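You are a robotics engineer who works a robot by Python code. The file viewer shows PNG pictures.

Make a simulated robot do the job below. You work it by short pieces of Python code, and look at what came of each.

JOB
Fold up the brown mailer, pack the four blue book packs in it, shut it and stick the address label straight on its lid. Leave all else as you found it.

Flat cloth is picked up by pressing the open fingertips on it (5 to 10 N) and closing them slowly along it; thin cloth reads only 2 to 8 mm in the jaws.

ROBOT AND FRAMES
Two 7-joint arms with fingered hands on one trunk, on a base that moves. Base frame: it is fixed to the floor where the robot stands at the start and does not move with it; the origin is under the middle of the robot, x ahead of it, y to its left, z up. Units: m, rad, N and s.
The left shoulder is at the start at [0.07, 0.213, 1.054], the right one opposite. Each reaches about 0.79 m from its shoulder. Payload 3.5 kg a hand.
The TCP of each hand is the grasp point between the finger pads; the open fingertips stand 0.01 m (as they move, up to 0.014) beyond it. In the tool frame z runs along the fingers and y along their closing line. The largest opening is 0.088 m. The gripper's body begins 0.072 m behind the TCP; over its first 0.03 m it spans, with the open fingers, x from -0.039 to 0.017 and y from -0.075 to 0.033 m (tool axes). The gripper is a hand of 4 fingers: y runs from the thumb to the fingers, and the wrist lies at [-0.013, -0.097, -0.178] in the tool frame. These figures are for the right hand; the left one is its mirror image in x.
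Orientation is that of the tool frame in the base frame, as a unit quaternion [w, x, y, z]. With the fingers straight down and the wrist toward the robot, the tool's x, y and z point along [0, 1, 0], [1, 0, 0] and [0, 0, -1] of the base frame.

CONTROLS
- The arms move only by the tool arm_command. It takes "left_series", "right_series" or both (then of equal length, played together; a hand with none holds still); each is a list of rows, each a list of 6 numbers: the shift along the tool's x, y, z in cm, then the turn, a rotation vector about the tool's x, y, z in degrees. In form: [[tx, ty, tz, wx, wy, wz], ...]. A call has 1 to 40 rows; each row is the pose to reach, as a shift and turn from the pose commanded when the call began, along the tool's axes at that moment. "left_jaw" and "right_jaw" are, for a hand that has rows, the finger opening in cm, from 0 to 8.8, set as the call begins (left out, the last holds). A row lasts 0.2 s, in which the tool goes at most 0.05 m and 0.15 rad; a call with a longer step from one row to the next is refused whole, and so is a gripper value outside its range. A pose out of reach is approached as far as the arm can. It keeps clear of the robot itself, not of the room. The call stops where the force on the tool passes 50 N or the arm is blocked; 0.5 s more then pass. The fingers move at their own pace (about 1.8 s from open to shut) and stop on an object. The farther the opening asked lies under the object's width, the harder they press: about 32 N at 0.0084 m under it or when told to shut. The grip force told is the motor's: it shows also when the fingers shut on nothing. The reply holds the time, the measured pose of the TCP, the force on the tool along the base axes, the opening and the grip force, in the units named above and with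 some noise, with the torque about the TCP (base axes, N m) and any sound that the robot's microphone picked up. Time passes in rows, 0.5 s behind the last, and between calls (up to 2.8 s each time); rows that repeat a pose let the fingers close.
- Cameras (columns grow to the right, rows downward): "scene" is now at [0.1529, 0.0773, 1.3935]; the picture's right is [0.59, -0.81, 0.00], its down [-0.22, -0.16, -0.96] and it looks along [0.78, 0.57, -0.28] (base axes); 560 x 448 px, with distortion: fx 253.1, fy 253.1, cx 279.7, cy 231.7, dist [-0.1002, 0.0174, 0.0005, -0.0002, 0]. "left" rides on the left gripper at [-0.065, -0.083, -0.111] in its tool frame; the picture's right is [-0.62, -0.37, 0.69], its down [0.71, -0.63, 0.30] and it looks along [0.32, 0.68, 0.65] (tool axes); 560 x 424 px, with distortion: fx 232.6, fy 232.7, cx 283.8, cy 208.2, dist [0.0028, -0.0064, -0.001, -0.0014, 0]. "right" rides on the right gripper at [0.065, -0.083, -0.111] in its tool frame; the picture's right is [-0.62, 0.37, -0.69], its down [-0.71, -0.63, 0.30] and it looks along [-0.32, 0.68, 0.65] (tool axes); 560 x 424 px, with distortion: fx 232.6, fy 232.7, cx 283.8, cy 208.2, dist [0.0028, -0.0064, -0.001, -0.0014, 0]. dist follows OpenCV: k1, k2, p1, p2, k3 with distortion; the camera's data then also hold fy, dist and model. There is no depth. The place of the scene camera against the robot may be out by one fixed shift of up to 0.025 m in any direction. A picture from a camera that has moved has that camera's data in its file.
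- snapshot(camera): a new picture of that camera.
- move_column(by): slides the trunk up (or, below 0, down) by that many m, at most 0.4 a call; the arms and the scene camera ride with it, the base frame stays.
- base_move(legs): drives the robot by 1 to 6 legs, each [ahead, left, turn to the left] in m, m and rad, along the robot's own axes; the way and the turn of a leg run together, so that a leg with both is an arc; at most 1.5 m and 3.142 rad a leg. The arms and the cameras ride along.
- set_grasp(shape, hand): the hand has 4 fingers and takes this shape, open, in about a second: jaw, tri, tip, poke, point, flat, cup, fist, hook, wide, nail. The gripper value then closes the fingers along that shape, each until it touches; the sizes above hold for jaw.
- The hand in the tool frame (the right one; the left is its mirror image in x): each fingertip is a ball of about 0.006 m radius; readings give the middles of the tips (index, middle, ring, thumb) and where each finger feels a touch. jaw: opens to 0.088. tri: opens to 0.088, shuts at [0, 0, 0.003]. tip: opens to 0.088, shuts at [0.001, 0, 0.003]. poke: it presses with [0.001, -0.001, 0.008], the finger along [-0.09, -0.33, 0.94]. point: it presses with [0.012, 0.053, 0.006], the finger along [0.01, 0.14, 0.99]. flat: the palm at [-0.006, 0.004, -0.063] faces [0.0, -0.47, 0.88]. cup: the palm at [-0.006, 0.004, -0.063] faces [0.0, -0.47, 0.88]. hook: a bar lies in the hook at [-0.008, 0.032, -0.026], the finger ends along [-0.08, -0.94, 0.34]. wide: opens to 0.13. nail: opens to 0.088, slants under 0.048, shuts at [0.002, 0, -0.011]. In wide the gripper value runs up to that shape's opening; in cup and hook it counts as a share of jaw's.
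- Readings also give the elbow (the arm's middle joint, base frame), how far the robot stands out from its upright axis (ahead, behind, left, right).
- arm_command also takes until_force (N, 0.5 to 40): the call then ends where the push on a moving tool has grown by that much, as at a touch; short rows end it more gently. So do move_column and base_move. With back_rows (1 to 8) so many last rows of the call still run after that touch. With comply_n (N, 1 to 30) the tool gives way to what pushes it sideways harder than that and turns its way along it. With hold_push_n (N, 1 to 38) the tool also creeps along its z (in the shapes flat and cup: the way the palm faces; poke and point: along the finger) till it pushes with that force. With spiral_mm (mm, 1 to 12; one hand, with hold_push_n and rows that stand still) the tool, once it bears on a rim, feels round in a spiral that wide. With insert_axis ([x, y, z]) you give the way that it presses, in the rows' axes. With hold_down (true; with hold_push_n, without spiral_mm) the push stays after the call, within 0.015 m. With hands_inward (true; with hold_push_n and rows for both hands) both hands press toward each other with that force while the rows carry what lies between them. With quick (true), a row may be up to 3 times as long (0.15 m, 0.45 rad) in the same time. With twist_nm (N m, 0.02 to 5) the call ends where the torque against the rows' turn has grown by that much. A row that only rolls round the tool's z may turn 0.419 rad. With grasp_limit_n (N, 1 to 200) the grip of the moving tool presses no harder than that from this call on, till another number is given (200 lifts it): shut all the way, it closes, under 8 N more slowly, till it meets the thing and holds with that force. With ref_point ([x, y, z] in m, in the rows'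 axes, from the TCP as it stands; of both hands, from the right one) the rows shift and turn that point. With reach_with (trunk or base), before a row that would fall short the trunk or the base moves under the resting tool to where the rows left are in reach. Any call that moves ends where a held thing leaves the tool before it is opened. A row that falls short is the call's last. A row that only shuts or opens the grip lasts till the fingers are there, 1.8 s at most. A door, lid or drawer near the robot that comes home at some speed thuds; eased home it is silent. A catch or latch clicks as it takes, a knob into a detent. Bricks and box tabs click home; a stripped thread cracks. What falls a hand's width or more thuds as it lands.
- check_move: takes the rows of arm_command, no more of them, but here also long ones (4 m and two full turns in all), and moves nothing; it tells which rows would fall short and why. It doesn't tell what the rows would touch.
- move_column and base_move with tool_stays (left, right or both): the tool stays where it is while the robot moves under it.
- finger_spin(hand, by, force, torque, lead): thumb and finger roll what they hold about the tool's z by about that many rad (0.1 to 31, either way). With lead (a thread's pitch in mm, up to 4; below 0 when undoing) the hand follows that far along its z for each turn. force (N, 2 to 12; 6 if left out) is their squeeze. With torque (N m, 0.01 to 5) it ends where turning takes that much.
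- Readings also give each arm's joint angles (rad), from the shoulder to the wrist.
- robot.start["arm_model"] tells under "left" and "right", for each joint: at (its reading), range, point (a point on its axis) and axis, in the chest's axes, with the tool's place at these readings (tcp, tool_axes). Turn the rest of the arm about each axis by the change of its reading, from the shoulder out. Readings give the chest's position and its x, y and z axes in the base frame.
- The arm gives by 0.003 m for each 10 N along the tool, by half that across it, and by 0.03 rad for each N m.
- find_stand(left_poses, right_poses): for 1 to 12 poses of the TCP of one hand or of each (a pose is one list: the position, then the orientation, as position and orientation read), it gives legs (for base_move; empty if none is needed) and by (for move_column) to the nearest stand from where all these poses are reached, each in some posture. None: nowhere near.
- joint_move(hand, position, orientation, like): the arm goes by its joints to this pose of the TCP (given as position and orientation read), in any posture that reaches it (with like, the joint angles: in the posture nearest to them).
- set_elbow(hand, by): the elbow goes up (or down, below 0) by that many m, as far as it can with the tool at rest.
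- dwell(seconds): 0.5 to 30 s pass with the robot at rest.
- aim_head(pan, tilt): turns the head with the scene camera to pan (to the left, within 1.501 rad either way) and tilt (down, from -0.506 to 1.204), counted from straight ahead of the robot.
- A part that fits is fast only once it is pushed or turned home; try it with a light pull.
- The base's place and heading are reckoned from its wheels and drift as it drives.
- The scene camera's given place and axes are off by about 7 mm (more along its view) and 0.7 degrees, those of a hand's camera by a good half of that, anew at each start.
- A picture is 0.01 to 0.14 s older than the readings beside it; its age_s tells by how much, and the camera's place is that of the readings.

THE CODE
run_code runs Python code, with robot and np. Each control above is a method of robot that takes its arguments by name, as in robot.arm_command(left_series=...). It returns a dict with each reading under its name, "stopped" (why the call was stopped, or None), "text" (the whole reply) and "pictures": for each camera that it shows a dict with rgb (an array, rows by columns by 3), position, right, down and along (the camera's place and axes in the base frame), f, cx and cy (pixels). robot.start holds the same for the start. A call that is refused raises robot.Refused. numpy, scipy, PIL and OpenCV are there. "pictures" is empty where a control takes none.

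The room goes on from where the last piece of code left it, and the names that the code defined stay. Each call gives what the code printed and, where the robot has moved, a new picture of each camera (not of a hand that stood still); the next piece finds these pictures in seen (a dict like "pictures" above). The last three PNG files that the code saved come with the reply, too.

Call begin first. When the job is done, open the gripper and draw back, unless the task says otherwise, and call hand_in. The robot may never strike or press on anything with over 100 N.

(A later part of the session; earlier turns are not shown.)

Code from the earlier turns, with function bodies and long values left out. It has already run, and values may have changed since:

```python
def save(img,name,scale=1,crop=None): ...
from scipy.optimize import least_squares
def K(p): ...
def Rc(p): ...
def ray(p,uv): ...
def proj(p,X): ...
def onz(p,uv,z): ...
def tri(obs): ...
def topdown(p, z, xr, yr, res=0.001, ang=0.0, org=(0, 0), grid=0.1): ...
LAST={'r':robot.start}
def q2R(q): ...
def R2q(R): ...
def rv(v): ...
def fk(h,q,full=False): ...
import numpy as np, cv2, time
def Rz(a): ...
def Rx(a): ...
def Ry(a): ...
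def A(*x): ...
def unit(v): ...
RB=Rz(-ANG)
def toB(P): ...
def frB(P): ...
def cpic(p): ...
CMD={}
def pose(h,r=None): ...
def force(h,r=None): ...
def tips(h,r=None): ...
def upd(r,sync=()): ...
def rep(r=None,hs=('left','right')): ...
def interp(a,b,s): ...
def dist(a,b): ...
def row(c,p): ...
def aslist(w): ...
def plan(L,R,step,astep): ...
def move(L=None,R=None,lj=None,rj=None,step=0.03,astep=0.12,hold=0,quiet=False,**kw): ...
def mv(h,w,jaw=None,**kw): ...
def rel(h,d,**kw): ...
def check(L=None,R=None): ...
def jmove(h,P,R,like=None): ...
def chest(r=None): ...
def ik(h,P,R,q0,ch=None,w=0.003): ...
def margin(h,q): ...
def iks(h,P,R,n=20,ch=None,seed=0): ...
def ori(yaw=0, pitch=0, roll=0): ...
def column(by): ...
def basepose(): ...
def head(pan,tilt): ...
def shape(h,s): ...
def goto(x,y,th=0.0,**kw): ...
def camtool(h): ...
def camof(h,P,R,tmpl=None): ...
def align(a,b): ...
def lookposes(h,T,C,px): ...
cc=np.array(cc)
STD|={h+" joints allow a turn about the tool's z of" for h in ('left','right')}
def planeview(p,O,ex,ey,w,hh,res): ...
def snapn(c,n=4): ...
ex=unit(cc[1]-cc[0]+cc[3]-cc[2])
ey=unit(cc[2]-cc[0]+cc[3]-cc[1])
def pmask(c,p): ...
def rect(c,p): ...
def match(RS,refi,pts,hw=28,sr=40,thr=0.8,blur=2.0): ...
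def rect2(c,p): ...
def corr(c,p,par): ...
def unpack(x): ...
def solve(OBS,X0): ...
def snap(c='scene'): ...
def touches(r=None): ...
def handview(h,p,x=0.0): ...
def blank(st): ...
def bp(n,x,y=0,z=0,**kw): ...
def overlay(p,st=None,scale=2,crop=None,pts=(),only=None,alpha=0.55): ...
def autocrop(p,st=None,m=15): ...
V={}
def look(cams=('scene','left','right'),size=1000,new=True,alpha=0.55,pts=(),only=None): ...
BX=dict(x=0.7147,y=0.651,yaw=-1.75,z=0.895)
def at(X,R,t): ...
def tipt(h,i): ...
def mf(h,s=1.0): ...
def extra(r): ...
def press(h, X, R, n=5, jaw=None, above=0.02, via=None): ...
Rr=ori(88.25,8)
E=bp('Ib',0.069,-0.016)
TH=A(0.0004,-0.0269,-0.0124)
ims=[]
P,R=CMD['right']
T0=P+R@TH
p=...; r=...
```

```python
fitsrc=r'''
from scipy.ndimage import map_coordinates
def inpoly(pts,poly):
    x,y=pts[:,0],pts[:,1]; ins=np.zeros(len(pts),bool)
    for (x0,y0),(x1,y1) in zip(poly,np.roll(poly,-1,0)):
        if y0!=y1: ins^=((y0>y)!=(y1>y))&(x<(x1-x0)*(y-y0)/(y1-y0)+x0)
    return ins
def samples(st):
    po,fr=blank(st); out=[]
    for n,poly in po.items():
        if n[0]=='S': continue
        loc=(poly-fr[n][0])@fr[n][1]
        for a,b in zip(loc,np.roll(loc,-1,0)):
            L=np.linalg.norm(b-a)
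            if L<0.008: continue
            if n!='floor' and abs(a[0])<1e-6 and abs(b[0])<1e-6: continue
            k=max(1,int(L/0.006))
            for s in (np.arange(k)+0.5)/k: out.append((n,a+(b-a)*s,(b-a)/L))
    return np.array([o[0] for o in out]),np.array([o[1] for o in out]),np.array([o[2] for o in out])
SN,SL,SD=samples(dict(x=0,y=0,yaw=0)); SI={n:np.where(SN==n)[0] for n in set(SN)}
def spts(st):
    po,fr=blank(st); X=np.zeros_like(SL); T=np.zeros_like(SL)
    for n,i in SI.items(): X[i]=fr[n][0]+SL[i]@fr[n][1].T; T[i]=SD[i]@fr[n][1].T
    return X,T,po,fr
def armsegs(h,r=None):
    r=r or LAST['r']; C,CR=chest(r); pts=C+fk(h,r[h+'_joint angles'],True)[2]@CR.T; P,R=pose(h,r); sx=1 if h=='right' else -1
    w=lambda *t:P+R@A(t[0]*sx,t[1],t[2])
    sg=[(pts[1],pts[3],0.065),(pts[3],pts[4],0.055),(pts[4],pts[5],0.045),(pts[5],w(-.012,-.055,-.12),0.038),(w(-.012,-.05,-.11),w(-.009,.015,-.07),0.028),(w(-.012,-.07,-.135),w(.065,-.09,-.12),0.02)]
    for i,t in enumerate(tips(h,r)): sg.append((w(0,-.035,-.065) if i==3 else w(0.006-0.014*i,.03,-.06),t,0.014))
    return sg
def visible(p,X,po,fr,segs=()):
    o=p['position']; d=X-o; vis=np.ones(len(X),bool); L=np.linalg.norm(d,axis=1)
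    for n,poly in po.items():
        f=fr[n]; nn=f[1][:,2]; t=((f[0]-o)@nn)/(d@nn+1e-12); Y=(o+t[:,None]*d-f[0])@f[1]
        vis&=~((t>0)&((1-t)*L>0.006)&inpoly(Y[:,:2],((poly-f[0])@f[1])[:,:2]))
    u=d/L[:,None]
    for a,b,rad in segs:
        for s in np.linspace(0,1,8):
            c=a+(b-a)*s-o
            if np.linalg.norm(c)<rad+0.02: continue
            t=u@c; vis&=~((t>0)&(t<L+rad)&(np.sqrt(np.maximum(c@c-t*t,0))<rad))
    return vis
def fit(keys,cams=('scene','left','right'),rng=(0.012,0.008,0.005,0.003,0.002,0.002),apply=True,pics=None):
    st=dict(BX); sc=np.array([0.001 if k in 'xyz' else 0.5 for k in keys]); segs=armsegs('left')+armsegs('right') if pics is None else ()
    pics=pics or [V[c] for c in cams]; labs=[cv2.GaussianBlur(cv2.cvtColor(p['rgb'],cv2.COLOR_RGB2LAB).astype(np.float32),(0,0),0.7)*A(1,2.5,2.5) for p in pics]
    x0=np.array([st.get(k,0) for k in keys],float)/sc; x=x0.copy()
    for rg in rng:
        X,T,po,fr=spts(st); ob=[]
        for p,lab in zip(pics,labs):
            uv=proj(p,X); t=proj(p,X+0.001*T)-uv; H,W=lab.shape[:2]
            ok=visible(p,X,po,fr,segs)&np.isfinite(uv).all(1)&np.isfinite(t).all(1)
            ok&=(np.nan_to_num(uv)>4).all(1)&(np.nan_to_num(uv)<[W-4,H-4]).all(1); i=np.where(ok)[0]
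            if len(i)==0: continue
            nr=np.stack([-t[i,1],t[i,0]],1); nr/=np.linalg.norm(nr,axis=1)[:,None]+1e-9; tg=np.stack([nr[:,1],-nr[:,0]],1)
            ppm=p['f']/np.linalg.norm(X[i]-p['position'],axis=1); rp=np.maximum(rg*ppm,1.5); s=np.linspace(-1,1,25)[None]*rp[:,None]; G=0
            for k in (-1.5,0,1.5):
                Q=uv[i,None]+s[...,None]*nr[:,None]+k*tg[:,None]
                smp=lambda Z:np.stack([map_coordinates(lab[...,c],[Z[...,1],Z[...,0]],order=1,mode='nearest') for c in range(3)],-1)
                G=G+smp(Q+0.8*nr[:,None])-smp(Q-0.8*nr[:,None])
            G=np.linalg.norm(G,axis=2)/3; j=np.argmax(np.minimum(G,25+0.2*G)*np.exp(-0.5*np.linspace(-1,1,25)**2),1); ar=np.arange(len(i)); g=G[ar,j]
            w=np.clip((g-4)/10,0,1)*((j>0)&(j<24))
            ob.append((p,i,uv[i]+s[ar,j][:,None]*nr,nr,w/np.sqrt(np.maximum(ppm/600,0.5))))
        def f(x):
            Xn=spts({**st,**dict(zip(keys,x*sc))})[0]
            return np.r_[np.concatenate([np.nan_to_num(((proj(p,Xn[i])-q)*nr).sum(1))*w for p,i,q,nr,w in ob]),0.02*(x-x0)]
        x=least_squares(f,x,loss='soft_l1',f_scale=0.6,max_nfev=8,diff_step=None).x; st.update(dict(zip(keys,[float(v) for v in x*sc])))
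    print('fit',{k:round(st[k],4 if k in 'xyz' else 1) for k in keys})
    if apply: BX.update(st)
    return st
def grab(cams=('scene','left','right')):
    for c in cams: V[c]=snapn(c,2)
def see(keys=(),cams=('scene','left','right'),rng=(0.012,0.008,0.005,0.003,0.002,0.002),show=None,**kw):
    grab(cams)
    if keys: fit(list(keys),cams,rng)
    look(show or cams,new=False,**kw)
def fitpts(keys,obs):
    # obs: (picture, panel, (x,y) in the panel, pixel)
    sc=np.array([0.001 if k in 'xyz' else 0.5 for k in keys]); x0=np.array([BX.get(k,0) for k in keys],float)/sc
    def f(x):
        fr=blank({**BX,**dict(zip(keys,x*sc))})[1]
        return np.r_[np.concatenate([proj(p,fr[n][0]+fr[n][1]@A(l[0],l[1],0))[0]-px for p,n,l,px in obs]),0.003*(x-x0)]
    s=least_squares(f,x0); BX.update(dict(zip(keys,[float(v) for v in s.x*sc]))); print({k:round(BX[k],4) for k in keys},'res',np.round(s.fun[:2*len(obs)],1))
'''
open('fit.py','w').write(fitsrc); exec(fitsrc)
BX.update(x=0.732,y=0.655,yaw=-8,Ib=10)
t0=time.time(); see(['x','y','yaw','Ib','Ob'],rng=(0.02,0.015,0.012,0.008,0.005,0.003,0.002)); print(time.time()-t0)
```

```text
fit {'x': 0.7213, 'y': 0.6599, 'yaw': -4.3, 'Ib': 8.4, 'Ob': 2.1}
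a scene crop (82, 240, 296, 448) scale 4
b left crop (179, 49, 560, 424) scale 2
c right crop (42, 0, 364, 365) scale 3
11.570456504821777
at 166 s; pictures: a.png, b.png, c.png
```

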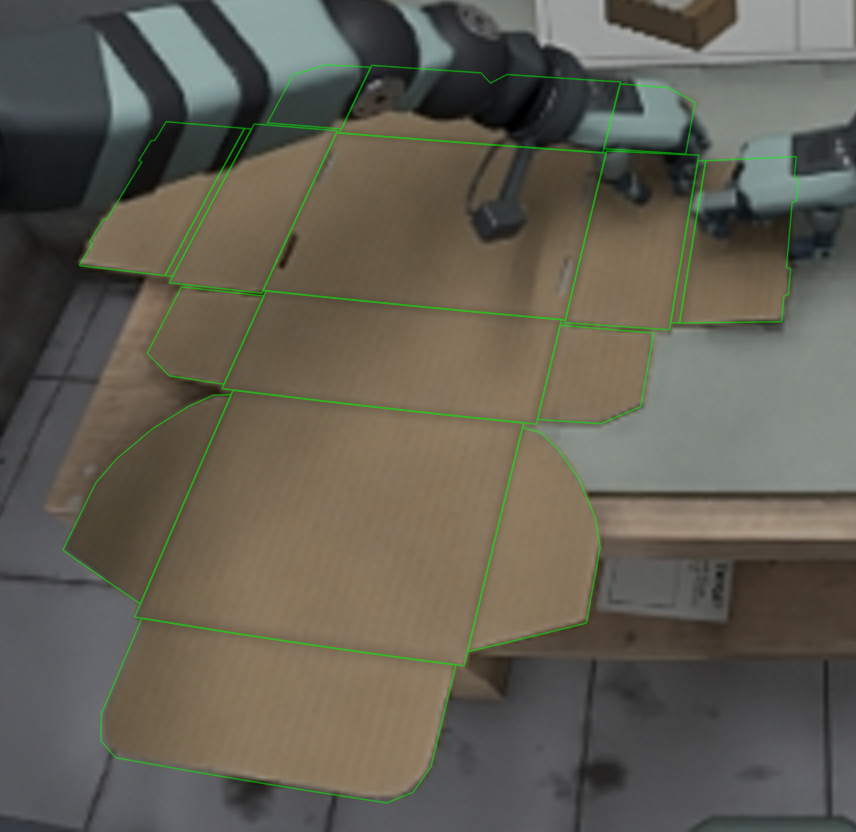

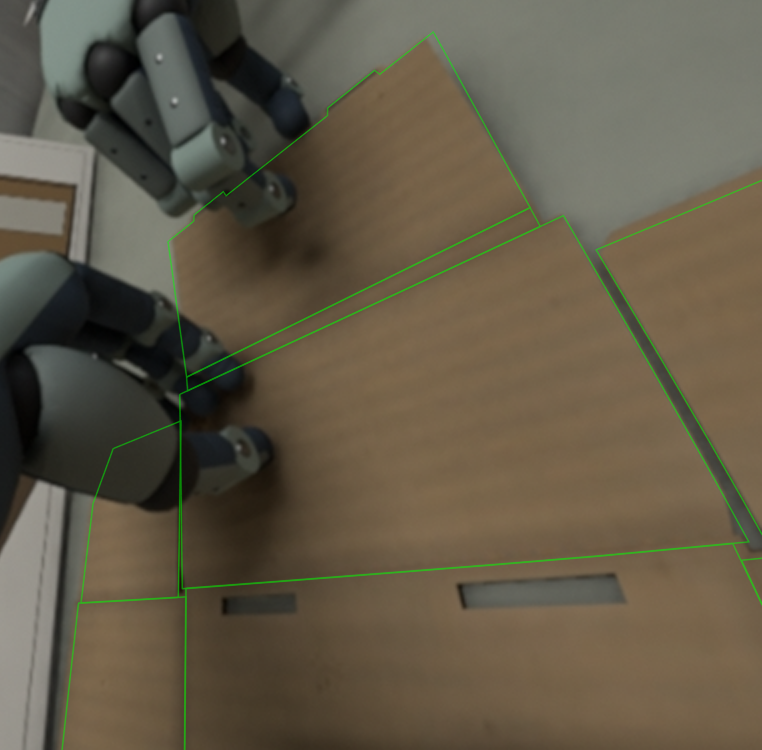

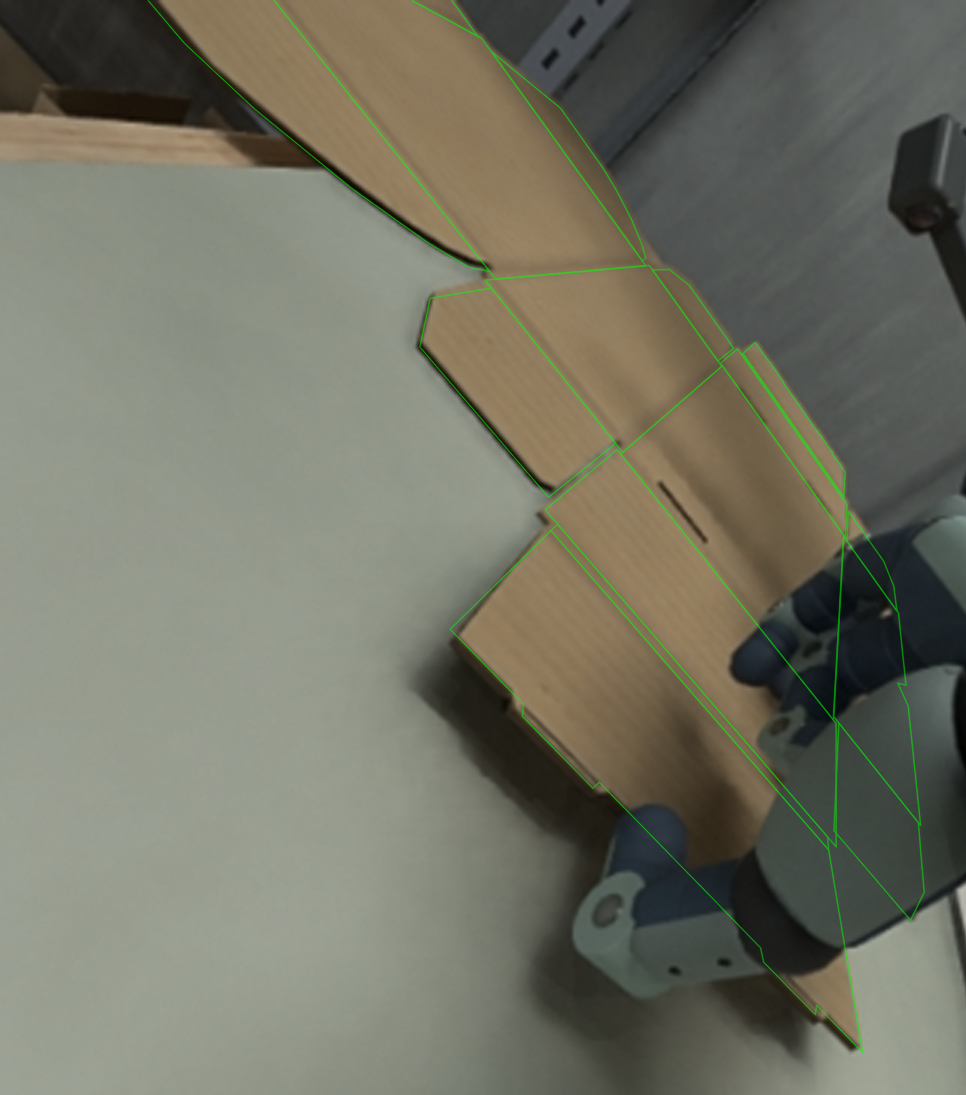

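```python
NT=A(0.001,-0.0222,-0.005)
P,R=CMD['right']; N0=P+R@NT; f=blank(BX)[1]['Ib']; print('nail in panel',(N0-f[0])@f[1])
l0=(N0-f[0])@f[1]
for a in (16,24,32,40,48):
    X=bp('Ib',l0[0]-0.0004*(a-8)/8,l0[1],l0[2],Ib=a)
    r=move(R=at(X,ori(88.25,18+(a-8)*0.15),NT),step=0.003,hold=3); print(a,RB@r['right_mean force'])
    if not r.get('right_touch'): break
BX['Ib']=a; see(['x','y','yaw','Ib'],show=('left',))
rel('right',A(0,-0.035,0.002),step=0.006,hold=3)
BX['Ib']=25; grab(); look(('left','right'),new=False)
```

```text
nail in panel [ 0.0689 -0.0104 -0.0024]
R [0.6934 0.4345 0.9204] F [1.2 0.1 0. ] w 0.0405 gf 0.1 err [-0.5  1.2  0.2] 0.3deg q [ 1.55  0.35  0.87  1.26 -0.11 -0.56 -1.74]
   {'left_still pressing with': 6, 'left_touch': [None, None, None, [-0.0032, -0.0158, 0.0092]]}
16 [ 0.1079 -0.1941 -0.36  ]
fit {'x': 0.7211, 'y': 0.6589, 'yaw': -4.5, 'Ib': 12.1}
a left crop (180, 42, 560, 424) scale 2
R [0.6941 0.3993 0.9242] F [-0.7 -0.2 -0.4] w 0.0405 gf 0.1 err [0.2 1.  2. ] 0.3deg q [ 1.57  0.43  0.83  1.29 -0.13 -0.61 -1.76]
   {'left_still pressing with': 6, 'left_touch': [None, None, None, [-0.0032, -0.0172, 0.0102]]}
a left crop (180, 26, 560, 424) scale 2
b right crop (62, 0, 352, 314) scale 3
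at 170 s; pictures: scene, right, a.png, b.png
```

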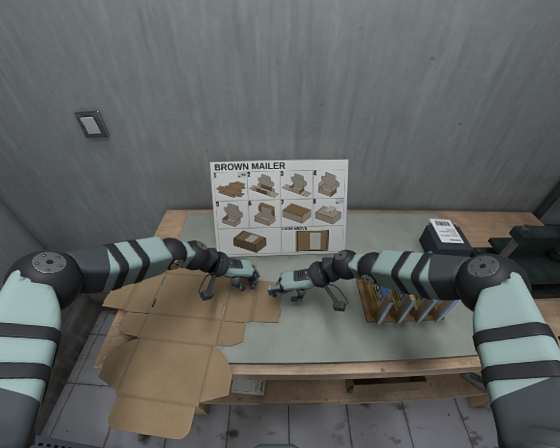

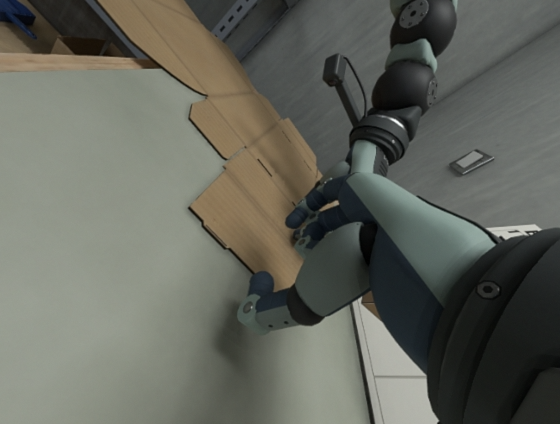

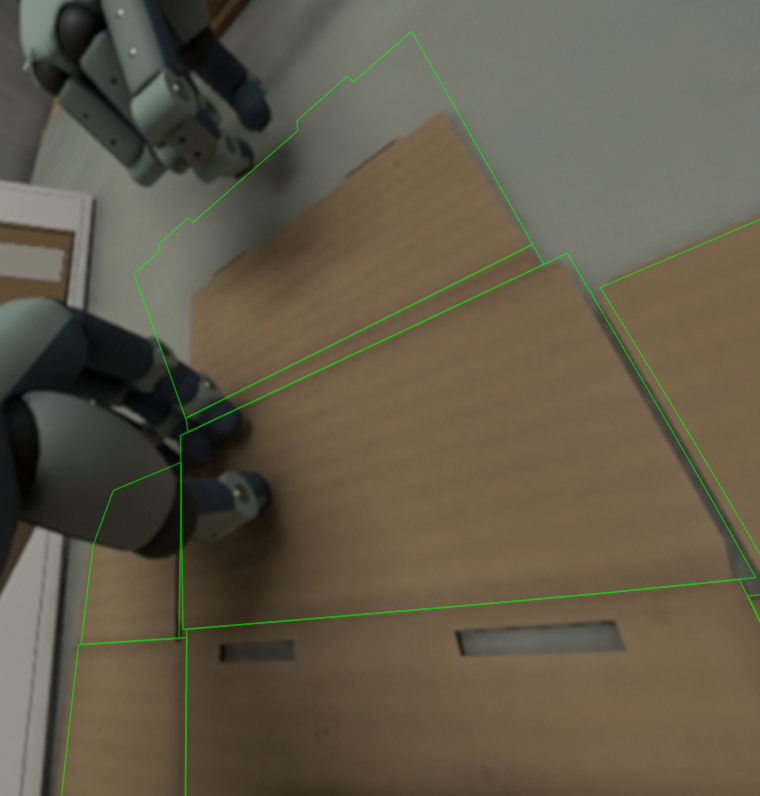

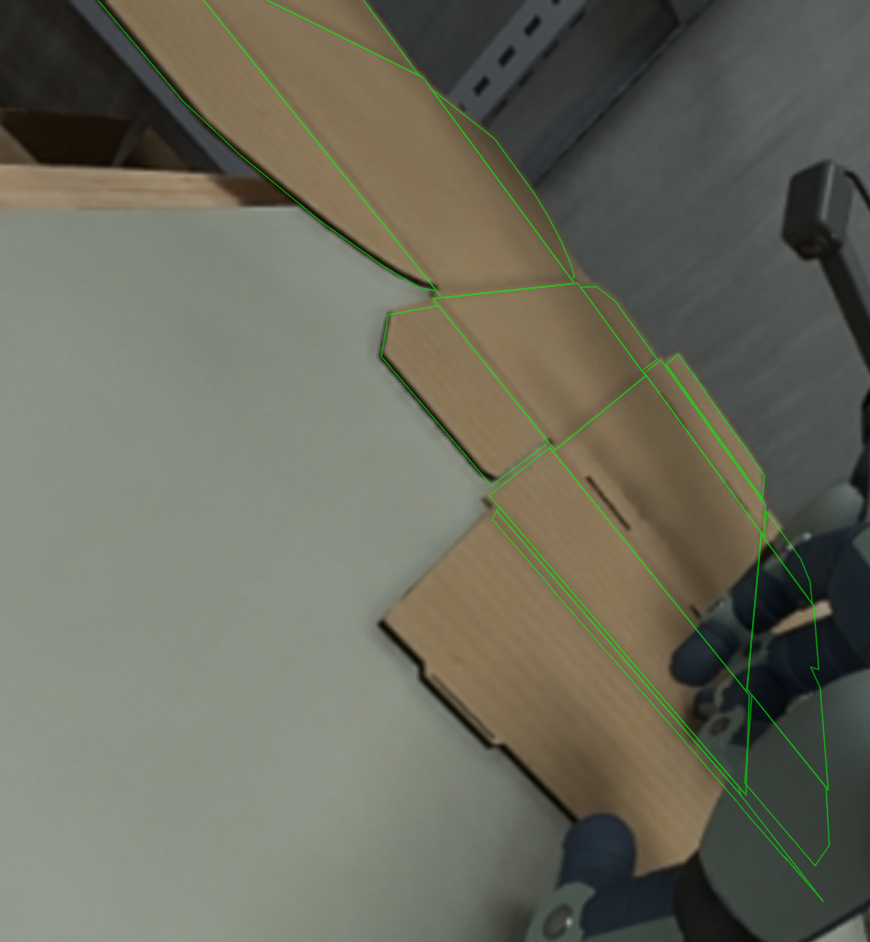

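```python
BX['Ib']=0;BX['Ob']=0
move(L=(CMD['left'][0]+A(0,0.02,0.12),CMD['left'][1]),R=(A(0.68,0.33,1.05),ori(60,10)))
col=r'''
def handcaps(h,P,R,sh='jaw',w=0.088):
    sx=1 if h=='right' else -1; W=lambda t:P+R@A(t[0]*sx,t[1],t[2]); C=[]
    ip=lambda a,b,c:[np.interp(w,[0.004,0.03,0.088],[a[i],b[i],c[i]]) for i in range(len(a))]
    hw=w/2+0.006
    idx=[(0.006,.025,-.072),(0.005,*ip((.024,-.029),(.035,-.03),(.038,-.032))),(0.005,*ip((.015,-.008),(.029,-.009),(.045,-.012))),(0.005,hw,.003)]
    mid=[(-.008,.026,-.073),(-.009,*ip((.032,-.026),(.043,-.028),(.052,-.034))),(-.009,hw,.003)]
    rng=[(-.022,.023,-.076),(-.023,*ip((.028,-.031),(.039,-.032),(.045,-.036))),(-.023,hw,0)]
    th=[(0,-.025,-.08),(0,*ip((-.026,-.043),(-.033,-.043),(-.038,-.043))),(0,*ip((-.017,-.014),(-.029,-.015),(-.049,-.018))),(0,-hw,.002)]
    if sh in('poke','point','tip','nail'):
        mid=[mid[0],(-.008,.027,-.025),(-.008,.003,-.025),(-.008,-.003,-.04)]; rng=[rng[0],(-.021,.022,-.03),(-.021,0,-.03),(-.021,-.006,-.045)]
    if sh=='poke': idx=[idx[0],(.003,.012,-.031),(.002,-.0015,.0016)]; th=[th[0],(0.003,-.038,-.044),(.005,-.019,-.023),(.006,-.003,-.033)]
    if sh=='point': idx=[idx[0],(.009,.037,-.032),(.011,.0488,.002)]; th=[th[0],(.008,-.015,-.041),(.012,.007,-.026),(.015,.026,-.022)]
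    if sh=='nail': idx=[idx[0],(0.003,.032+w/2,-.034),(.001,.021+w/2,-.015),(.001,hw,-.011)]; th=[th[0],(0,-.03-w/4,-.045),(0,-.025-w/2,-.017),(0,-hw,-.012)]
    if sh=='flat':
        idx=[idx[0],(.009,.078,-.017)];mid=[mid[0],(-.009,.0886,-.015)];rng=[rng[0],(-.027,.082,-.02)];th=[(.005,-.02,-.085),(.022,.005,-.068),(.034,.047,-.039)]
    if sh=='wide':
        hw=w/2+0.006; idx=[idx[0],(.005,.056,-.044),(.005,hw,-.011)];mid=[mid[0],(-.009,.063,-.049),(-.009,hw,-.011)];rng=[rng[0],(-.023,.058,-.05),(-.023,hw,-.013)];th=[th[0],(0,-.039,-.044),(0,-.056,-.023),(0,-hw,-.013)]
    for n,ch in (('idx',idx),('mid',mid),('rng',rng),('th',th)):
        for i in range(len(ch)-1): C.append((n+('T' if i==len(ch)-2 else str(i)),W(ch[i]),W(ch[i+1]),0.006 if i==len(ch)-2 else (0.013 if n=='th' and i==0 else 0.0075)))
    for x in (0.003,-0.022): C.append(('palm',W((x,-.04,-.102)),W((x,.018,-.075)),0.014))
    C.append(('wrist',W((-.013,-.058,-.118)),W((-.013,-.097,-.178)),0.037)); C.append(('cam',W((.068,-.088,-.116)),W((.074,-.102,-.13)),0.022)); C.append(('camarm',W((-.013,-.065,-.125)),W((.07,-.095,-.122)),0.01))
    return C
def cappts(C,n=6):
    return np.array([c[0] for c in C for i in range(n)]),np.vstack([np.linspace(c[1],c[2],n) for c in C]),np.repeat([c[3] for c in C],n)
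def polydist(X,poly,f):
    Y=(X-f[0])@f[1]; q=((poly-f[0])@f[1])[:,:2]; d=np.full(len(X),9.)
    for a,b in zip(q,np.roll(q,-1,0)):
        t=np.clip((Y[:,:2]-a)@(b-a)/((b-a)@(b-a)+1e-12),0,1); d=np.minimum(d,np.linalg.norm(Y[:,:2]-a-t[:,None]*(b-a),axis=1))
    d[inpoly(Y[:,:2],q)]=0; return np.hypot(d,Y[:,2])
def boxdist(X,lo,hi):
    e=np.maximum(np.array(lo)-X,X-np.array(hi)); return np.linalg.norm(np.maximum(e,0),axis=1)+np.minimum(e.max(1),0)
OBST={'bench':((0.512,-0.9,0.75),(1.2,0.86,0.888)),'mat':((0.536,-0.2,0.88),(1.1,0.762,0.893)),'rack':((0.62,-0.12,0.89),(0.84,0.13,1.03)),'shelf':((-0.7,1.2,0),(0.37,1.7,1.8))}
def clear(h,P,R,sh='jaw',w=0.088,st=None,q=None,ch=None,other=None,lim=0.012):
    C=handcaps(h,P,R,sh,w)
    if q is not None:
        c0,CR=ch or chest(); pts=c0+fk(h,q,True)[2]@CR.T; C+=[('fore',pts[3],pts[4],0.052),('fore',pts[4],pts[5],0.042),('upper',pts[2],pts[3],0.06)]
    N,X,rad=cappts(C); po,fr=blank(st or BX); out={}
    def add(n,d):
        for k in set(N[d<lim]): out[str(k)+'|'+n]=round(float(d[N==k].min())*1000)
    for n in po:
        if n[0]!='S': add(n,polydist(X,po[n],fr[n])-rad-0.001)
    for n,(lo,hi) in OBST.items(): add(n,boxdist(X,lo,hi)-rad)
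    add('card',polydist(X,cc[[0,1,3,2]],(cc[0],np.array([ex,np.cross(np.cross(ex,ey),ex),np.cross(ex,ey)]).T))-rad-0.01)
    if other is not None:
        N2,X2,r2=cappts(other); add('other',(np.linalg.norm(X[:,None]-X2[None],axis=2)-r2).min(1)-rad)
    return dict(sorted(out.items(),key=lambda x:x[1])[:6])
def curcaps(h):
    r=LAST['r']; C=handcaps(h,*pose(h),r[h+'_shape'],r[h+'_grip_width']); c0,CR=chest(); pts=c0+fk(h,r[h+'_joint angles'],True)[2]@CR.T
    return C+[('fore',pts[3],pts[4],0.052),('fore',pts[4],pts[5],0.042)]
def vet(h,W,sh='jaw',w=0.088,sts=None,ch=None,other=None,q=None,lim=0.012):
    q=np.array(LAST['r'][h+'_joint angles']) if q is None else q
    for i,(P,R) in enumerate(W):
        q,e=ik(h,P,R,q,ch)
        if e>0.002:
            o=iks(h,P,R,6,ch)
            if o: q=o[0][1]; e=-1
        print(i,np.round(P,3),'ok' if 0<=e<0.002 else ('OTHER' if e<0 else 'MISS %.3f'%e),np.round(q,1),'m%.2f'%margin(h,q),clear(h,P,R,sh,w[i] if hasattr(w,'__len__') else w,None if sts is None else {**BX,**sts[i]},q,ch,other,lim))
    return q
def CH(x,y,z=1.255,th=0): return (A(x,y,z),Rz(th))
'''
open('col.py','w').write(col); exec(col)
FLT=A(0.009,0.0886,-0.015)  # left middle tip, flat
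ch=CH(0.17,0.56)
Rh=ori(75,20); Xh=bp('floor',-0.01,-0.075)+A(0,0,0.009)
vet('right',[(Xh,Rh)],w=0.015,ch=ch); oc=handcaps('right',Xh,Rh,'jaw',0.015)
def wallpt(n,rad,lat,ang,off=0.008): return bp(n,rad,lat,-off,**{n:ang})
sched=[(0,0.19,-60,41,0.025),(0,0.19,-60,41,0.008),(15,0.18,-55,41,0.008),(28,0.13,-50,38,0.008),(45,0.085,-40,30,0.008),(65,0.058,-35,22,0.008),(85,0.055,-30,15,0.008),(105,0.055,-30,5,0.008),(125,0.055,-30,0,0.008)]
W=[at(wallpt('B',rad,-0.06,a,off),ori(yw,pt),FLT) for a,rad,yw,pt,off in sched]
vet('left',W,'flat',sts=[{'B':s[0]} for s in sched],ch=ch,other=oc)
for a in (80,100,110,120,130): print(a,clear('right',Xh,Rh,'jaw',0.015,{**BX,'B':a}))
```

```text
L [0.7434 0.5207 1.023 ] F [-0.1 -0.2 -0.2] w 0.0149 gf 0.0 err [ 0.3  1.4 -3. ] 0.1deg q [ 1.88  0.56  0.93  1.42  0.36 -0.49 -1.62]
R [0.679  0.3308 1.0486] F [-0.2 -0.   1.3] w 0.0405 gf 0.1 err [-1.   0.8 -1.4] 0.3deg q [ 2.07  0.73  0.82  1.89  0.25 -0.13 -1.39]
0 [0.705 0.585 0.904] ok [ 1.5  0.4  0.9  1.3 -0.1 -0.3 -1.6] m0.76 {'thT|floor': -4, 'thT|mat': -1, 'midT|floor': 4, 'idxT|floor': 4, 'thT|bench': 4, 'rngT|floor': 7}
0 [0.432 0.784 0.801] ok [ 0.6  1.1  0.8  1.6 -1.1 -0.6 -2.2] m0.40 {}
1 [0.432 0.784 0.818] ok [ 0.7  1.2  0.8  1.6 -1.  -0.6 -2.2] m0.45 {'midT|L': 0, 'rngT|Wa': 0, 'midT|T': 0, 'rngT|L': 1, 'idxT|T': 3, 'idxT|L': 7}
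2 [0.442 0.779 0.864] ok [ 0.8  1.3  0.8  1.9 -0.9 -0.5 -2.3] m0.58 {'rngT|L': -1, 'midT|L': 1, 'rngT|Wa': 4, 'midT|T': 7, 'midT|Wa': 10, 'idxT|L': 11}
3 [0.493 0.774 0.883] ok [ 1.   1.4  0.9  2.  -0.7 -0.3 -2.3] m0.52 {'rngT|L': -2, 'midT|L': 1, 'rngT|Wa': 5}
4 [0.533 0.767 0.892] ok [ 1.   1.4  0.9  2.1 -0.6  0.  -2.2] m0.37 {'rngT|L': -2, 'midT|L': 1, 'rngT|B': 6, 'rngT|Wa': 8, 'midT|B': 9}
5 [0.558 0.763 0.897] ok [ 1.2  1.4  1.   2.2 -0.4  0.3 -2.1] m0.31 {'rngT|B': -2, 'midT|B': 1, 'rngT|L': 6, 'midT|L': 8, 'rngT|Wa': 12}
6 [0.57  0.758 0.912] ok [ 1.3  1.3  1.   2.3 -0.1  0.5 -1.9] m0.24 {'rngT|B': 0, 'midT|B': 1, 'rngT|L': 8, 'midT|L': 11}
7 [0.584 0.759 0.928] ok [ 1.5  1.2  1.1  2.2  0.4  0.5 -1.5] m0.27 {'midT|B': 1, 'rngT|B': 1, 'rngT|L': 7, 'midT|L': 11}
8 [0.601 0.759 0.93 ] ok [ 1.6  1.1  1.1  2.2  0.6  0.5 -1.3] m0.35 {'midT|B': 1, 'rngT|B': 2, 'rngT|L': 7, 'midT|L': 11}
80 {'thT|floor': -4, 'thT|mat': -1, 'midT|floor': 4, 'idxT|floor': 4, 'thT|bench': 4, 'rngT|floor': 7}
100 {'thT|floor': -4, 'thT|mat': -1, 'midT|floor': 4, 'idxT|floor': 4, 'wrist|Wb': 4, 'thT|bench': 4}
110 {'wrist|Wb': -12, 'thT|floor': -4, 'palm|Wb': -4, 'thT|mat': -1, 'midT|floor': 4, 'idxT|floor': 4}
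120 {'wrist|Wb': -18, 'palm|L': -14, 'palm|Wb': -14, 'th0|Wb': -9, 'idx0|L': -6, 'thT|floor': -4}
130 {'palm|Wb': -15, 'palm|L': -11, 'th0|Wb': -9, 'th0|Bb': -7, 'mid0|L': -7, 'wrist|Wb': -7}
at 172 s; pictures: scene, right, left
```

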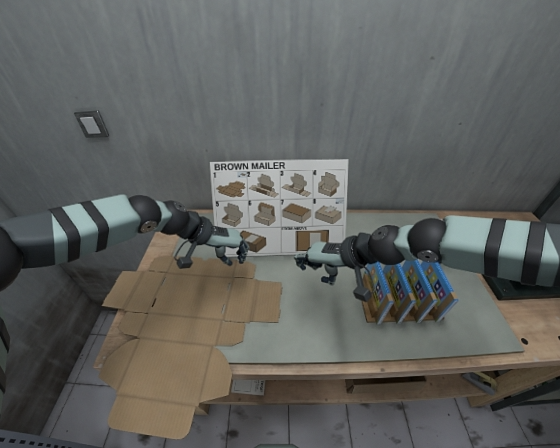

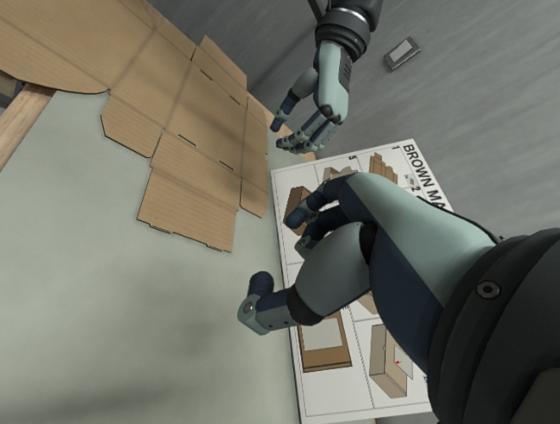

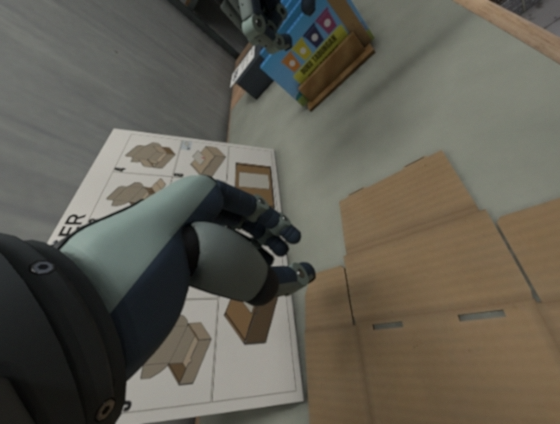

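```python
move(L=(A(0.70,0.62,1.10),ori(-40,10)),R=(A(0.68,0.28,1.10),ori(40,10)))
shape('right','jaw')
goto(0.165,0.60,0)
head(1.45,0.75); p1=snapn('scene',2); save(p1['rgb'],'c.png',2)
head(0,0.85)
see(['x','y','yaw'],show=('scene',))
save(topdown(p1,0.0,(-0.8,1.0),(0.4,2.0),0.002,grid=0.1),'b.png')
```

```text
L [0.7026 0.6222 1.096 ] F [ 0.1 -0.4  0.2] w 0.0149 gf 0.0 err [ 2.6  2.2 -4. ] 0.4deg q [ 2.2   1.02  0.9   1.91  0.54 -0.1  -1.32]
R [0.6801 0.2804 1.0997] F [-0.4 -0.2 -0.5] w 0.0405 gf 0.1 err [ 0.1  0.4 -0.3] 0.5deg q [ 2.29  0.86  0.81  2.05  0.45  0.05 -1.09]
L [0.7039 0.7973 1.0976] F [ 0.6 -0.3 -0.2] w 0.0149 gf 0.0 err [0. 0. 0.] 0.0deg q [ 2.2   1.02  0.9   1.91  0.54 -0.1  -1.31]
R [0.6811 0.4559 1.1007] F [ 0.7  0.1 -0.6] w 0.085 gf 0.0 err [0. 0. 0.] 0.0deg q [ 2.29  0.86  0.8   2.05  0.45  0.05 -1.09]
base [0.168  0.5914 0.0009] [0.586, 0.265, 0.53, 0.497]
fit {'x': 0.7218, 'y': 0.6559, 'yaw': -4.3}
a scene crop (146, 212, 358, 419) scale 5
at 181 s; pictures: scene, right, left, c.png, a.png, b.png
```

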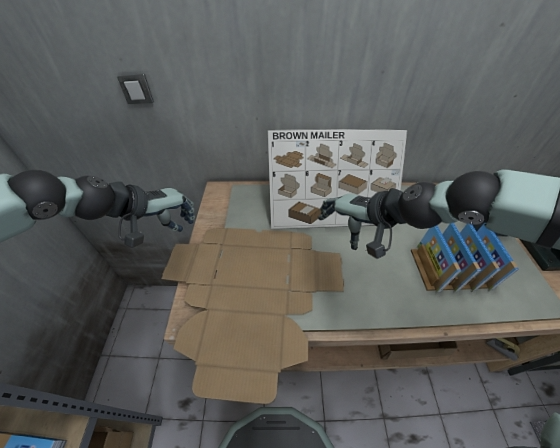

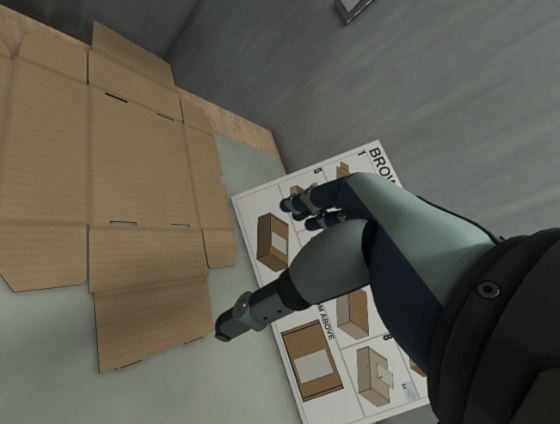

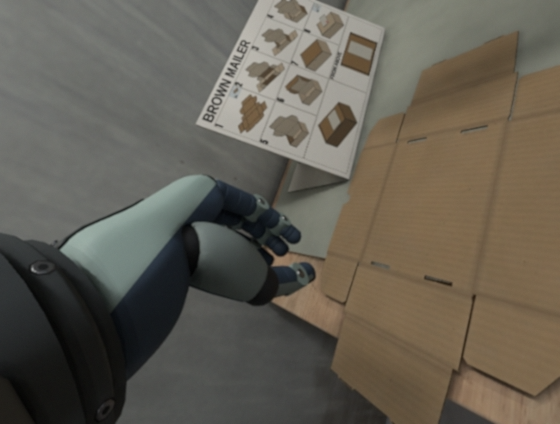

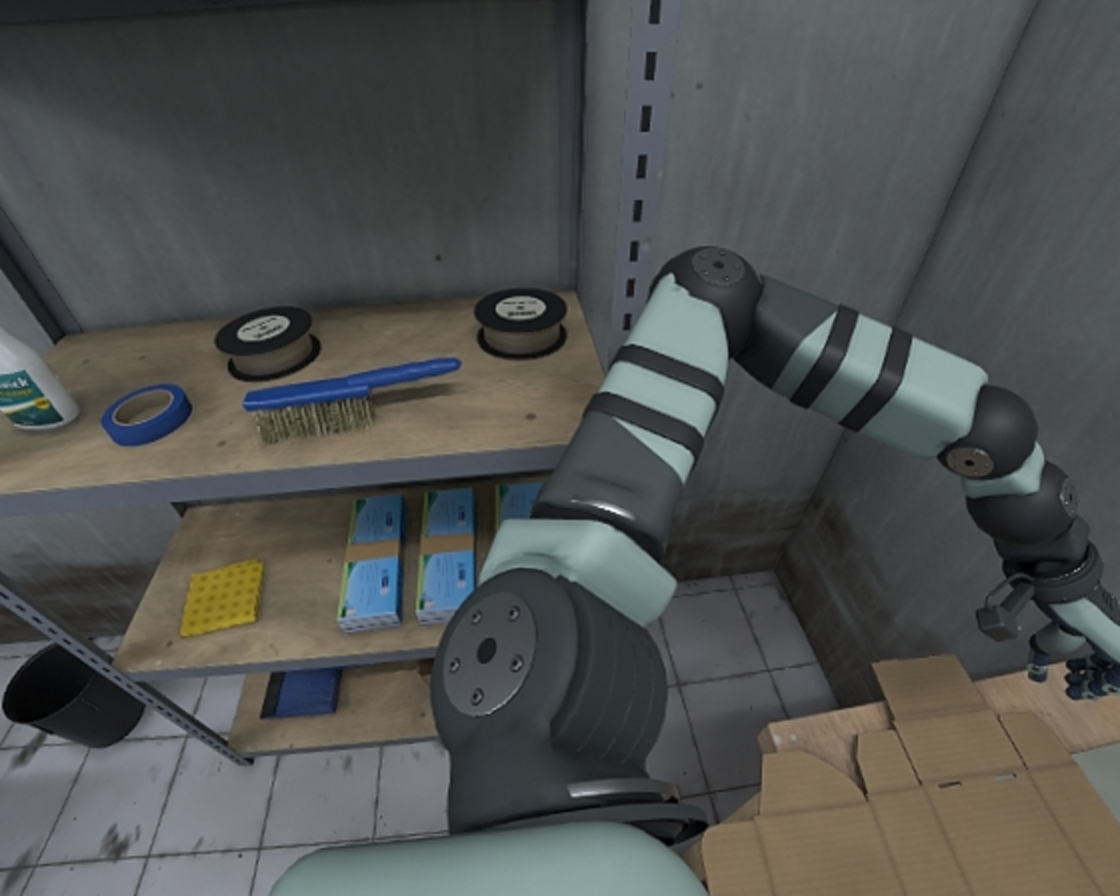

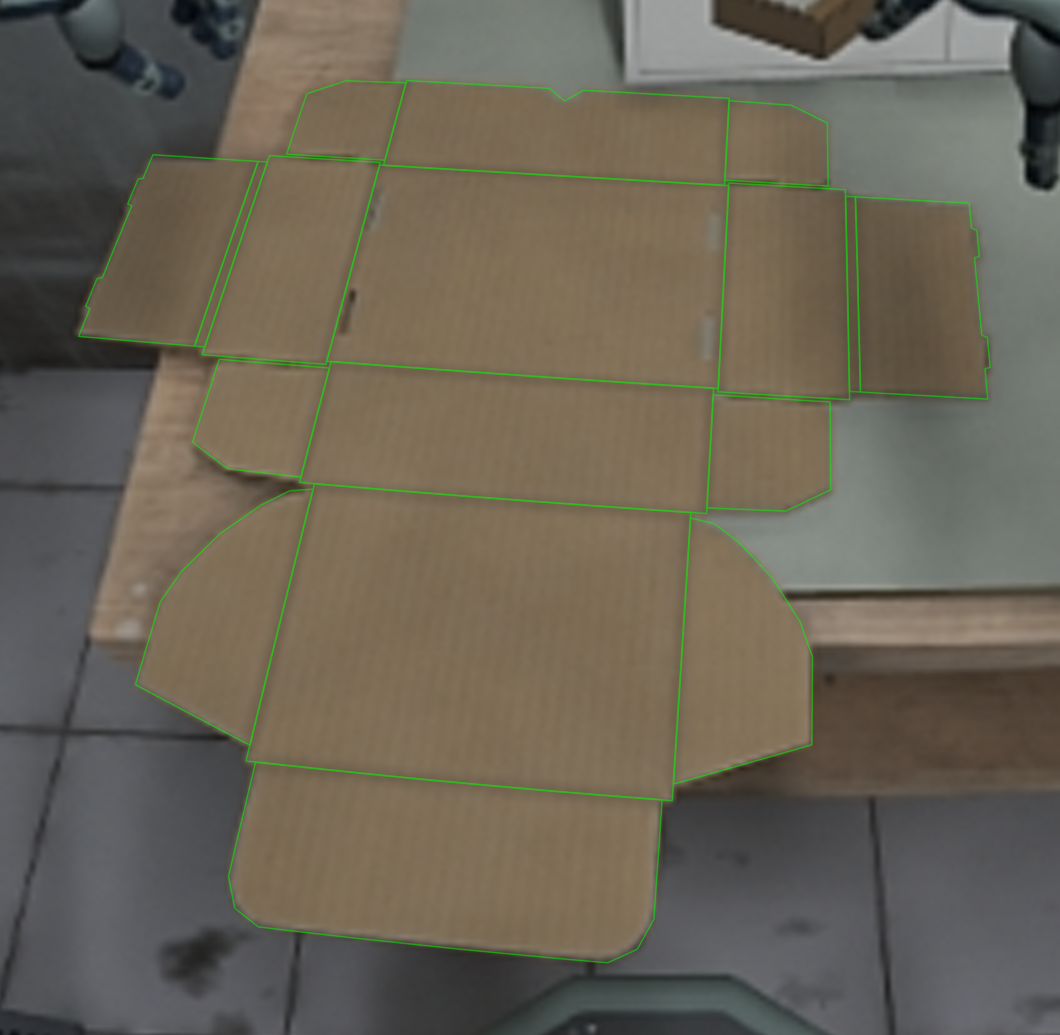

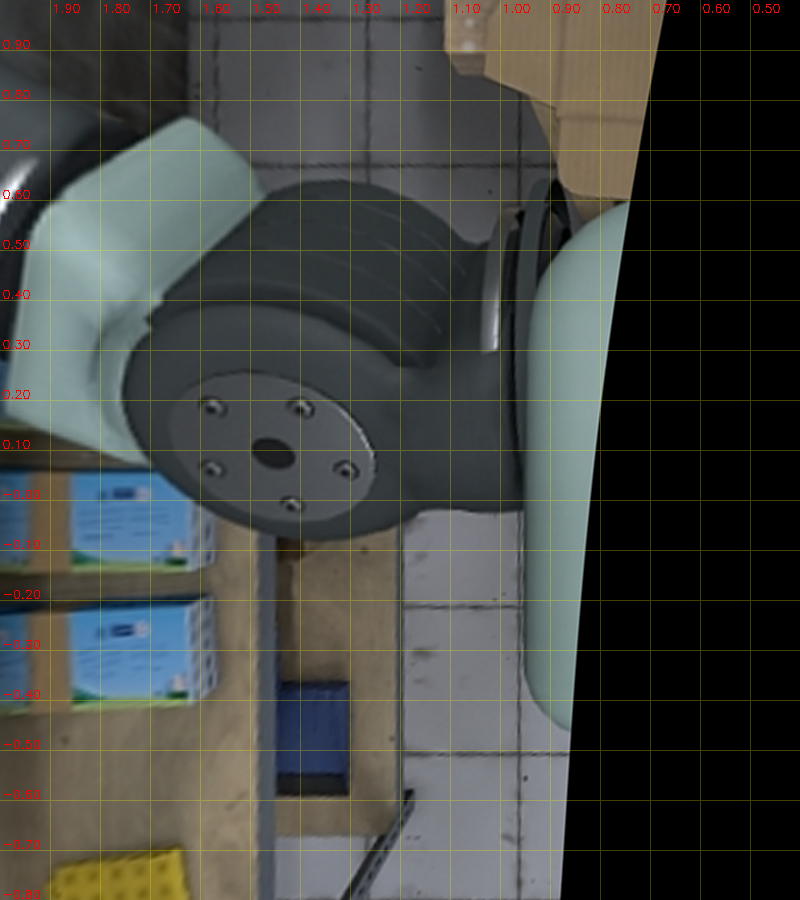

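```python
print(onz(V['scene'],(160,421),0))
OBST['shelf']=((-0.7,1.17,0),(0.36,1.7,1.8))
Rh=ori(70,15); Xh=bp('Oa',0.042,-0.02)+A(0,0,0.009)
vet('right',[(Xh,Rh)],w=0.015); check(R=[(Xh+A(0,0,0.05),Rh),(Xh,Rh)]); oc=handcaps('right',Xh,Rh,'jaw',0.015)
sched=[(0,-55,35,0.025),(0,-55,35,0.008),(20,-55,33,0.008),(40,-55,30,0.008),(60,-55,25,0.008),(75,-55,20,0.008)]
W=[at(wallpt('Ia',0.057,0.04,a,off),ori(yw,pt),FLT) for a,yw,pt,off in sched]
vet('left',W,'flat',sts=[{'Ia':s[0]} for s in sched],other=oc)
check(L=[(W[0][0]+A(0,0.06,0.1),W[0][1])]+W)
```

```text
[0.3646 1.1794 0.    ]
0 [0.753 0.804 0.904] MISS 0.004 [ 1.3 -0.4  0.9  0.4  0.1 -0.5 -1.4] m0.02 {'thT|Oa': -3, 'midT|Oa': 3, 'idxT|Oa': 3, 'rngT|Oa': 5, 'thT|bench': 5, 'th1|Oa': 9}
right hand would fall short: row 2 (row 2: joint 2 at its end (1 is at the shoulder); short by 0.008 m and 0.0 rad; the last pose is in reach with the trunk moved by -0.05 m; with reach_with the robot looks for a place from which the rows are in reach)
right fingertips at the last pose, as now bent (base frame): [[0.334, 1.091, 0.912], [0.347, 1.096, 0.913], [0.361, 1.098, 0.916], [0.347, 0.999, 0.889]]
0 [0.656 0.947 0.807] ok [ 0.6  0.9  1.7  0.7 -0.3 -1.1 -2. ] m0.71 {}
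1 [0.656 0.947 0.824] ok [ 0.7  1.   1.7  0.9 -0.3 -1.  -2. ] m0.83 {'midT|Ia': -1, 'rngT|Ia': 1, 'idxT|Ia': 3}
2 [0.655 0.948 0.847] ok [ 0.8  1.1  1.6  1.  -0.3 -0.9 -2. ] m0.98 {'midT|Ia': 1, 'idxT|Ia': 4, 'rngT|Ia': 7}
3 [0.652 0.943 0.87 ] ok [ 0.9  1.2  1.5  1.2 -0.1 -0.8 -2.1] m0.95 {'midT|Ia': 1, 'idxT|Ia': 1, 'rngT|Ia': 12}
4 [0.649 0.933 0.892] ok [ 1.   1.3  1.5  1.4  0.1 -0.7 -2.1] m0.89 {'idxT|Ia': -1, 'midT|Ia': 1}
5 [0.645 0.923 0.907] ok [ 1.1  1.3  1.5  1.5  0.2 -0.6 -2.1] m0.86 {'idxT|Ia': -2, 'midT|Ia': 1}
every row is in reach
left fingertips at the last pose, as now bent (base frame): [[0.203, 1.098, 0.908], [0.21, 1.11, 0.909], [0.216, 1.123, 0.912], [0.183, 1.115, 0.899]]
at 181 s; pictures: scene
```

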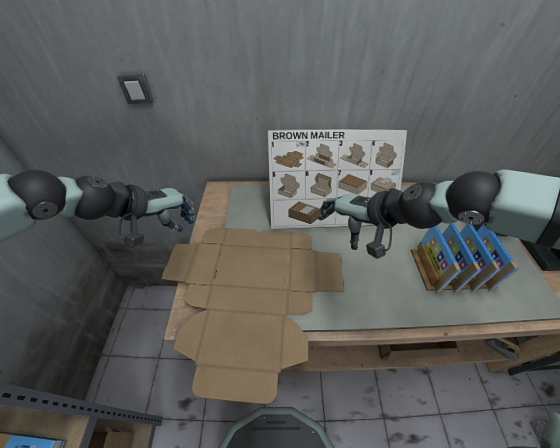

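```python
column(-0.06)
move(L=(A(0.64,0.97,1.05),ori(-55,30)))
shape('left','flat')
move(L=[(W[0][0]+A(-0.01,0.05,0.16),W[0][1]),(W[0][0]+A(-0.01,0.05,0.0),W[0][1]),W[0]],step=0.025)
print(tips('left'))
Rh=ori(68,18)
press('right',bp('Oa',0.05,-0.005),Rh,n=6,jaw=1.5,via=[(A(0.70,0.62,1.02),Rh)]); print(tips('right'))
f0=mf('left',2); print('f0',f0)
sched=[(10,-55,34,0.008),(20,-55,33,0.008),(40,-55,30,0.008),(60,-55,25,0.009)]
for a,yw,pt,off in sched:
    move(L=at(wallpt('Ia',0.057,0.04,a,off),ori(yw,pt),FLT),step=0.005); print(a,mf('left',2)-f0)
BX['Ia']=60; see(['x','y','yaw','Ia','Oa'])
```

```text
L [0.7043 0.7963 1.0381] F [-0.2  0.8  0.1] w 0.0149 gf 0.1 err [0. 0. 0.] 0.0deg q [ 2.2   1.02  0.9   1.91  0.54 -0.1  -1.31]
R [0.6804 0.4553 1.0414] F [-0.2  0.1  0. ] w 0.085 gf 0.0 err [0. 0. 0.] 0.0deg q [ 2.29  0.86  0.8   2.05  0.45  0.04 -1.09]
chest [0.1693 0.5936 1.1952] [-0.759, 0.081]
L [0.6383 0.9709 1.0487] F [0.3 0.7 0.6] w 0.0149 gf 0.0 err [-1.7  0.9 -1.3] 0.3deg q [ 2.36  1.58  0.8   1.62  0.63 -0.81 -2.04]
L [0.6571 0.9474 0.806 ] F [0.6 0.5 0.3] w 0.0002 gf 0.1 err [ 1.   0.  -0.9] 0.4deg q [ 0.98  1.05  1.06  0.97 -0.84 -0.85 -1.56]
[[0.6798 0.8962 0.8696]
 [0.7009 0.8995 0.8707]
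 [0.7102 0.9166 0.8687]
 [0.6378 0.9149 0.8668]]
STOPPED: stopped in row 5 (right hand): the force on the tool changed by as much as was asked; the commanded pose now lies on the row's line, as far along as the tool got
R [0.7406 0.8119 0.9067] F [-0.   0.1  0.5] w 0.0151 gf 0.0 err [0. 0. 0.] 0.0deg q [ 1.56 -0.22  0.93  0.86  0.06 -0.22 -1.24]
   {'right_touch': [None, None, None, [0.003, -0.0163, 0.0097]]}
R [0.741  0.814  0.9042] F [-1.1 -1.4  5.2] w 0.0164 gf 0.0 err [0. 0. 0.] 0.0deg q [ 1.55 -0.23  0.92  0.83  0.05 -0.23 -1.25]
   {'left_touch': [None, [0.0091, 0.0825, -0.0353], None, None], 'right_still pressing with': 6, 'right_touch': [None, None, None, [0.0034, -0.0169, 0.0099]]}
[[0.7415 0.8293 0.9059]
 [0.7544 0.823  0.9054]
 [0.7676 0.8185 0.9079]
 [0.7368 0.8023 0.8983]]
f0 [ 0.0489  0.0102 -0.05  ]
L [0.6552 0.9493 0.8346] F [-0.8  0.2 -1.4] w 0.0805 gf 0.0 err [-0.3  0.5 -1. ] 0.1deg q [ 1.21  1.14  0.88  1.14 -0.75 -0.8  -1.61]
   {'left_touch': [[-0.0142, 0.0839, -0.0252], [0.005, 0.092, -0.0212], None, None], 'right_still pressing with': 6, 'right_touch': [None, None, None, [0.0025, -0.0166, 0.01]]}
10 [-0.113   0.3953 -1.42  ]
L [0.6549 0.9489 0.8447] F [ 0.5  1.1 -3.2] w 0.0805 gf 0.1 err [ 0.1  0.5 -2.5] 0.5deg q [ 1.33  1.18  0.79  1.23 -0.68 -0.77 -1.66]
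   {'left_touch': [[-0.0139, 0.0831, -0.0248], None, None, None], 'right_still pressing with': 6, 'right_touch': [None, None, None, [0.0028, -0.0165, 0.0102]]}
20 [ 0.007   0.2507 -1.93  ]
L [0.6511 0.944  0.8682] F [-1.1  1.3 -2. ] w 0.0002 gf 0.0 err [-1.3  0.8 -2.1] 0.6deg q [ 1.6   1.24  0.62  1.4  -0.49 -0.73 -1.75]
   {'left_touch': [[-0.0144, 0.0894, -0.0223], None, None, None], 'right_still pressing with': 6, 'right_touch': [None, None, None, [0.0028, -0.0172, 0.0104]]}
40 [-0.2982  0.99   -1.37  ]
L [0.648  0.9357 0.8905] F [ 0.8  1.2 -0.3] w 0.0809 gf 0.0 err [-0.7  1.5 -1.3] 0.3deg q [ 1.9   1.28  0.48  1.56 -0.24 -0.65 -1.84]
   {'left_touch': [[-0.0145, 0.0878, -0.0198], None, None, None], 'right_still pressing with': 6, 'right_touch': [None, None, None, [0.003, -0.0156, 0.0101]]}
60 [-0.1922  1.2164 -0.79  ]
fit {'x': 0.7247, 'y': 0.6571, 'yaw': -2.8, 'Ia': 77.3, 'Oa': -9.0}
a scene crop (147, 199, 363, 413) scale 4
b left crop (191, 0, 560, 228) scale 3
c right crop (0, 71, 431, 424) scale 2
at 213 s; pictures: scene, right, left, a.png, b.png, c.png
```

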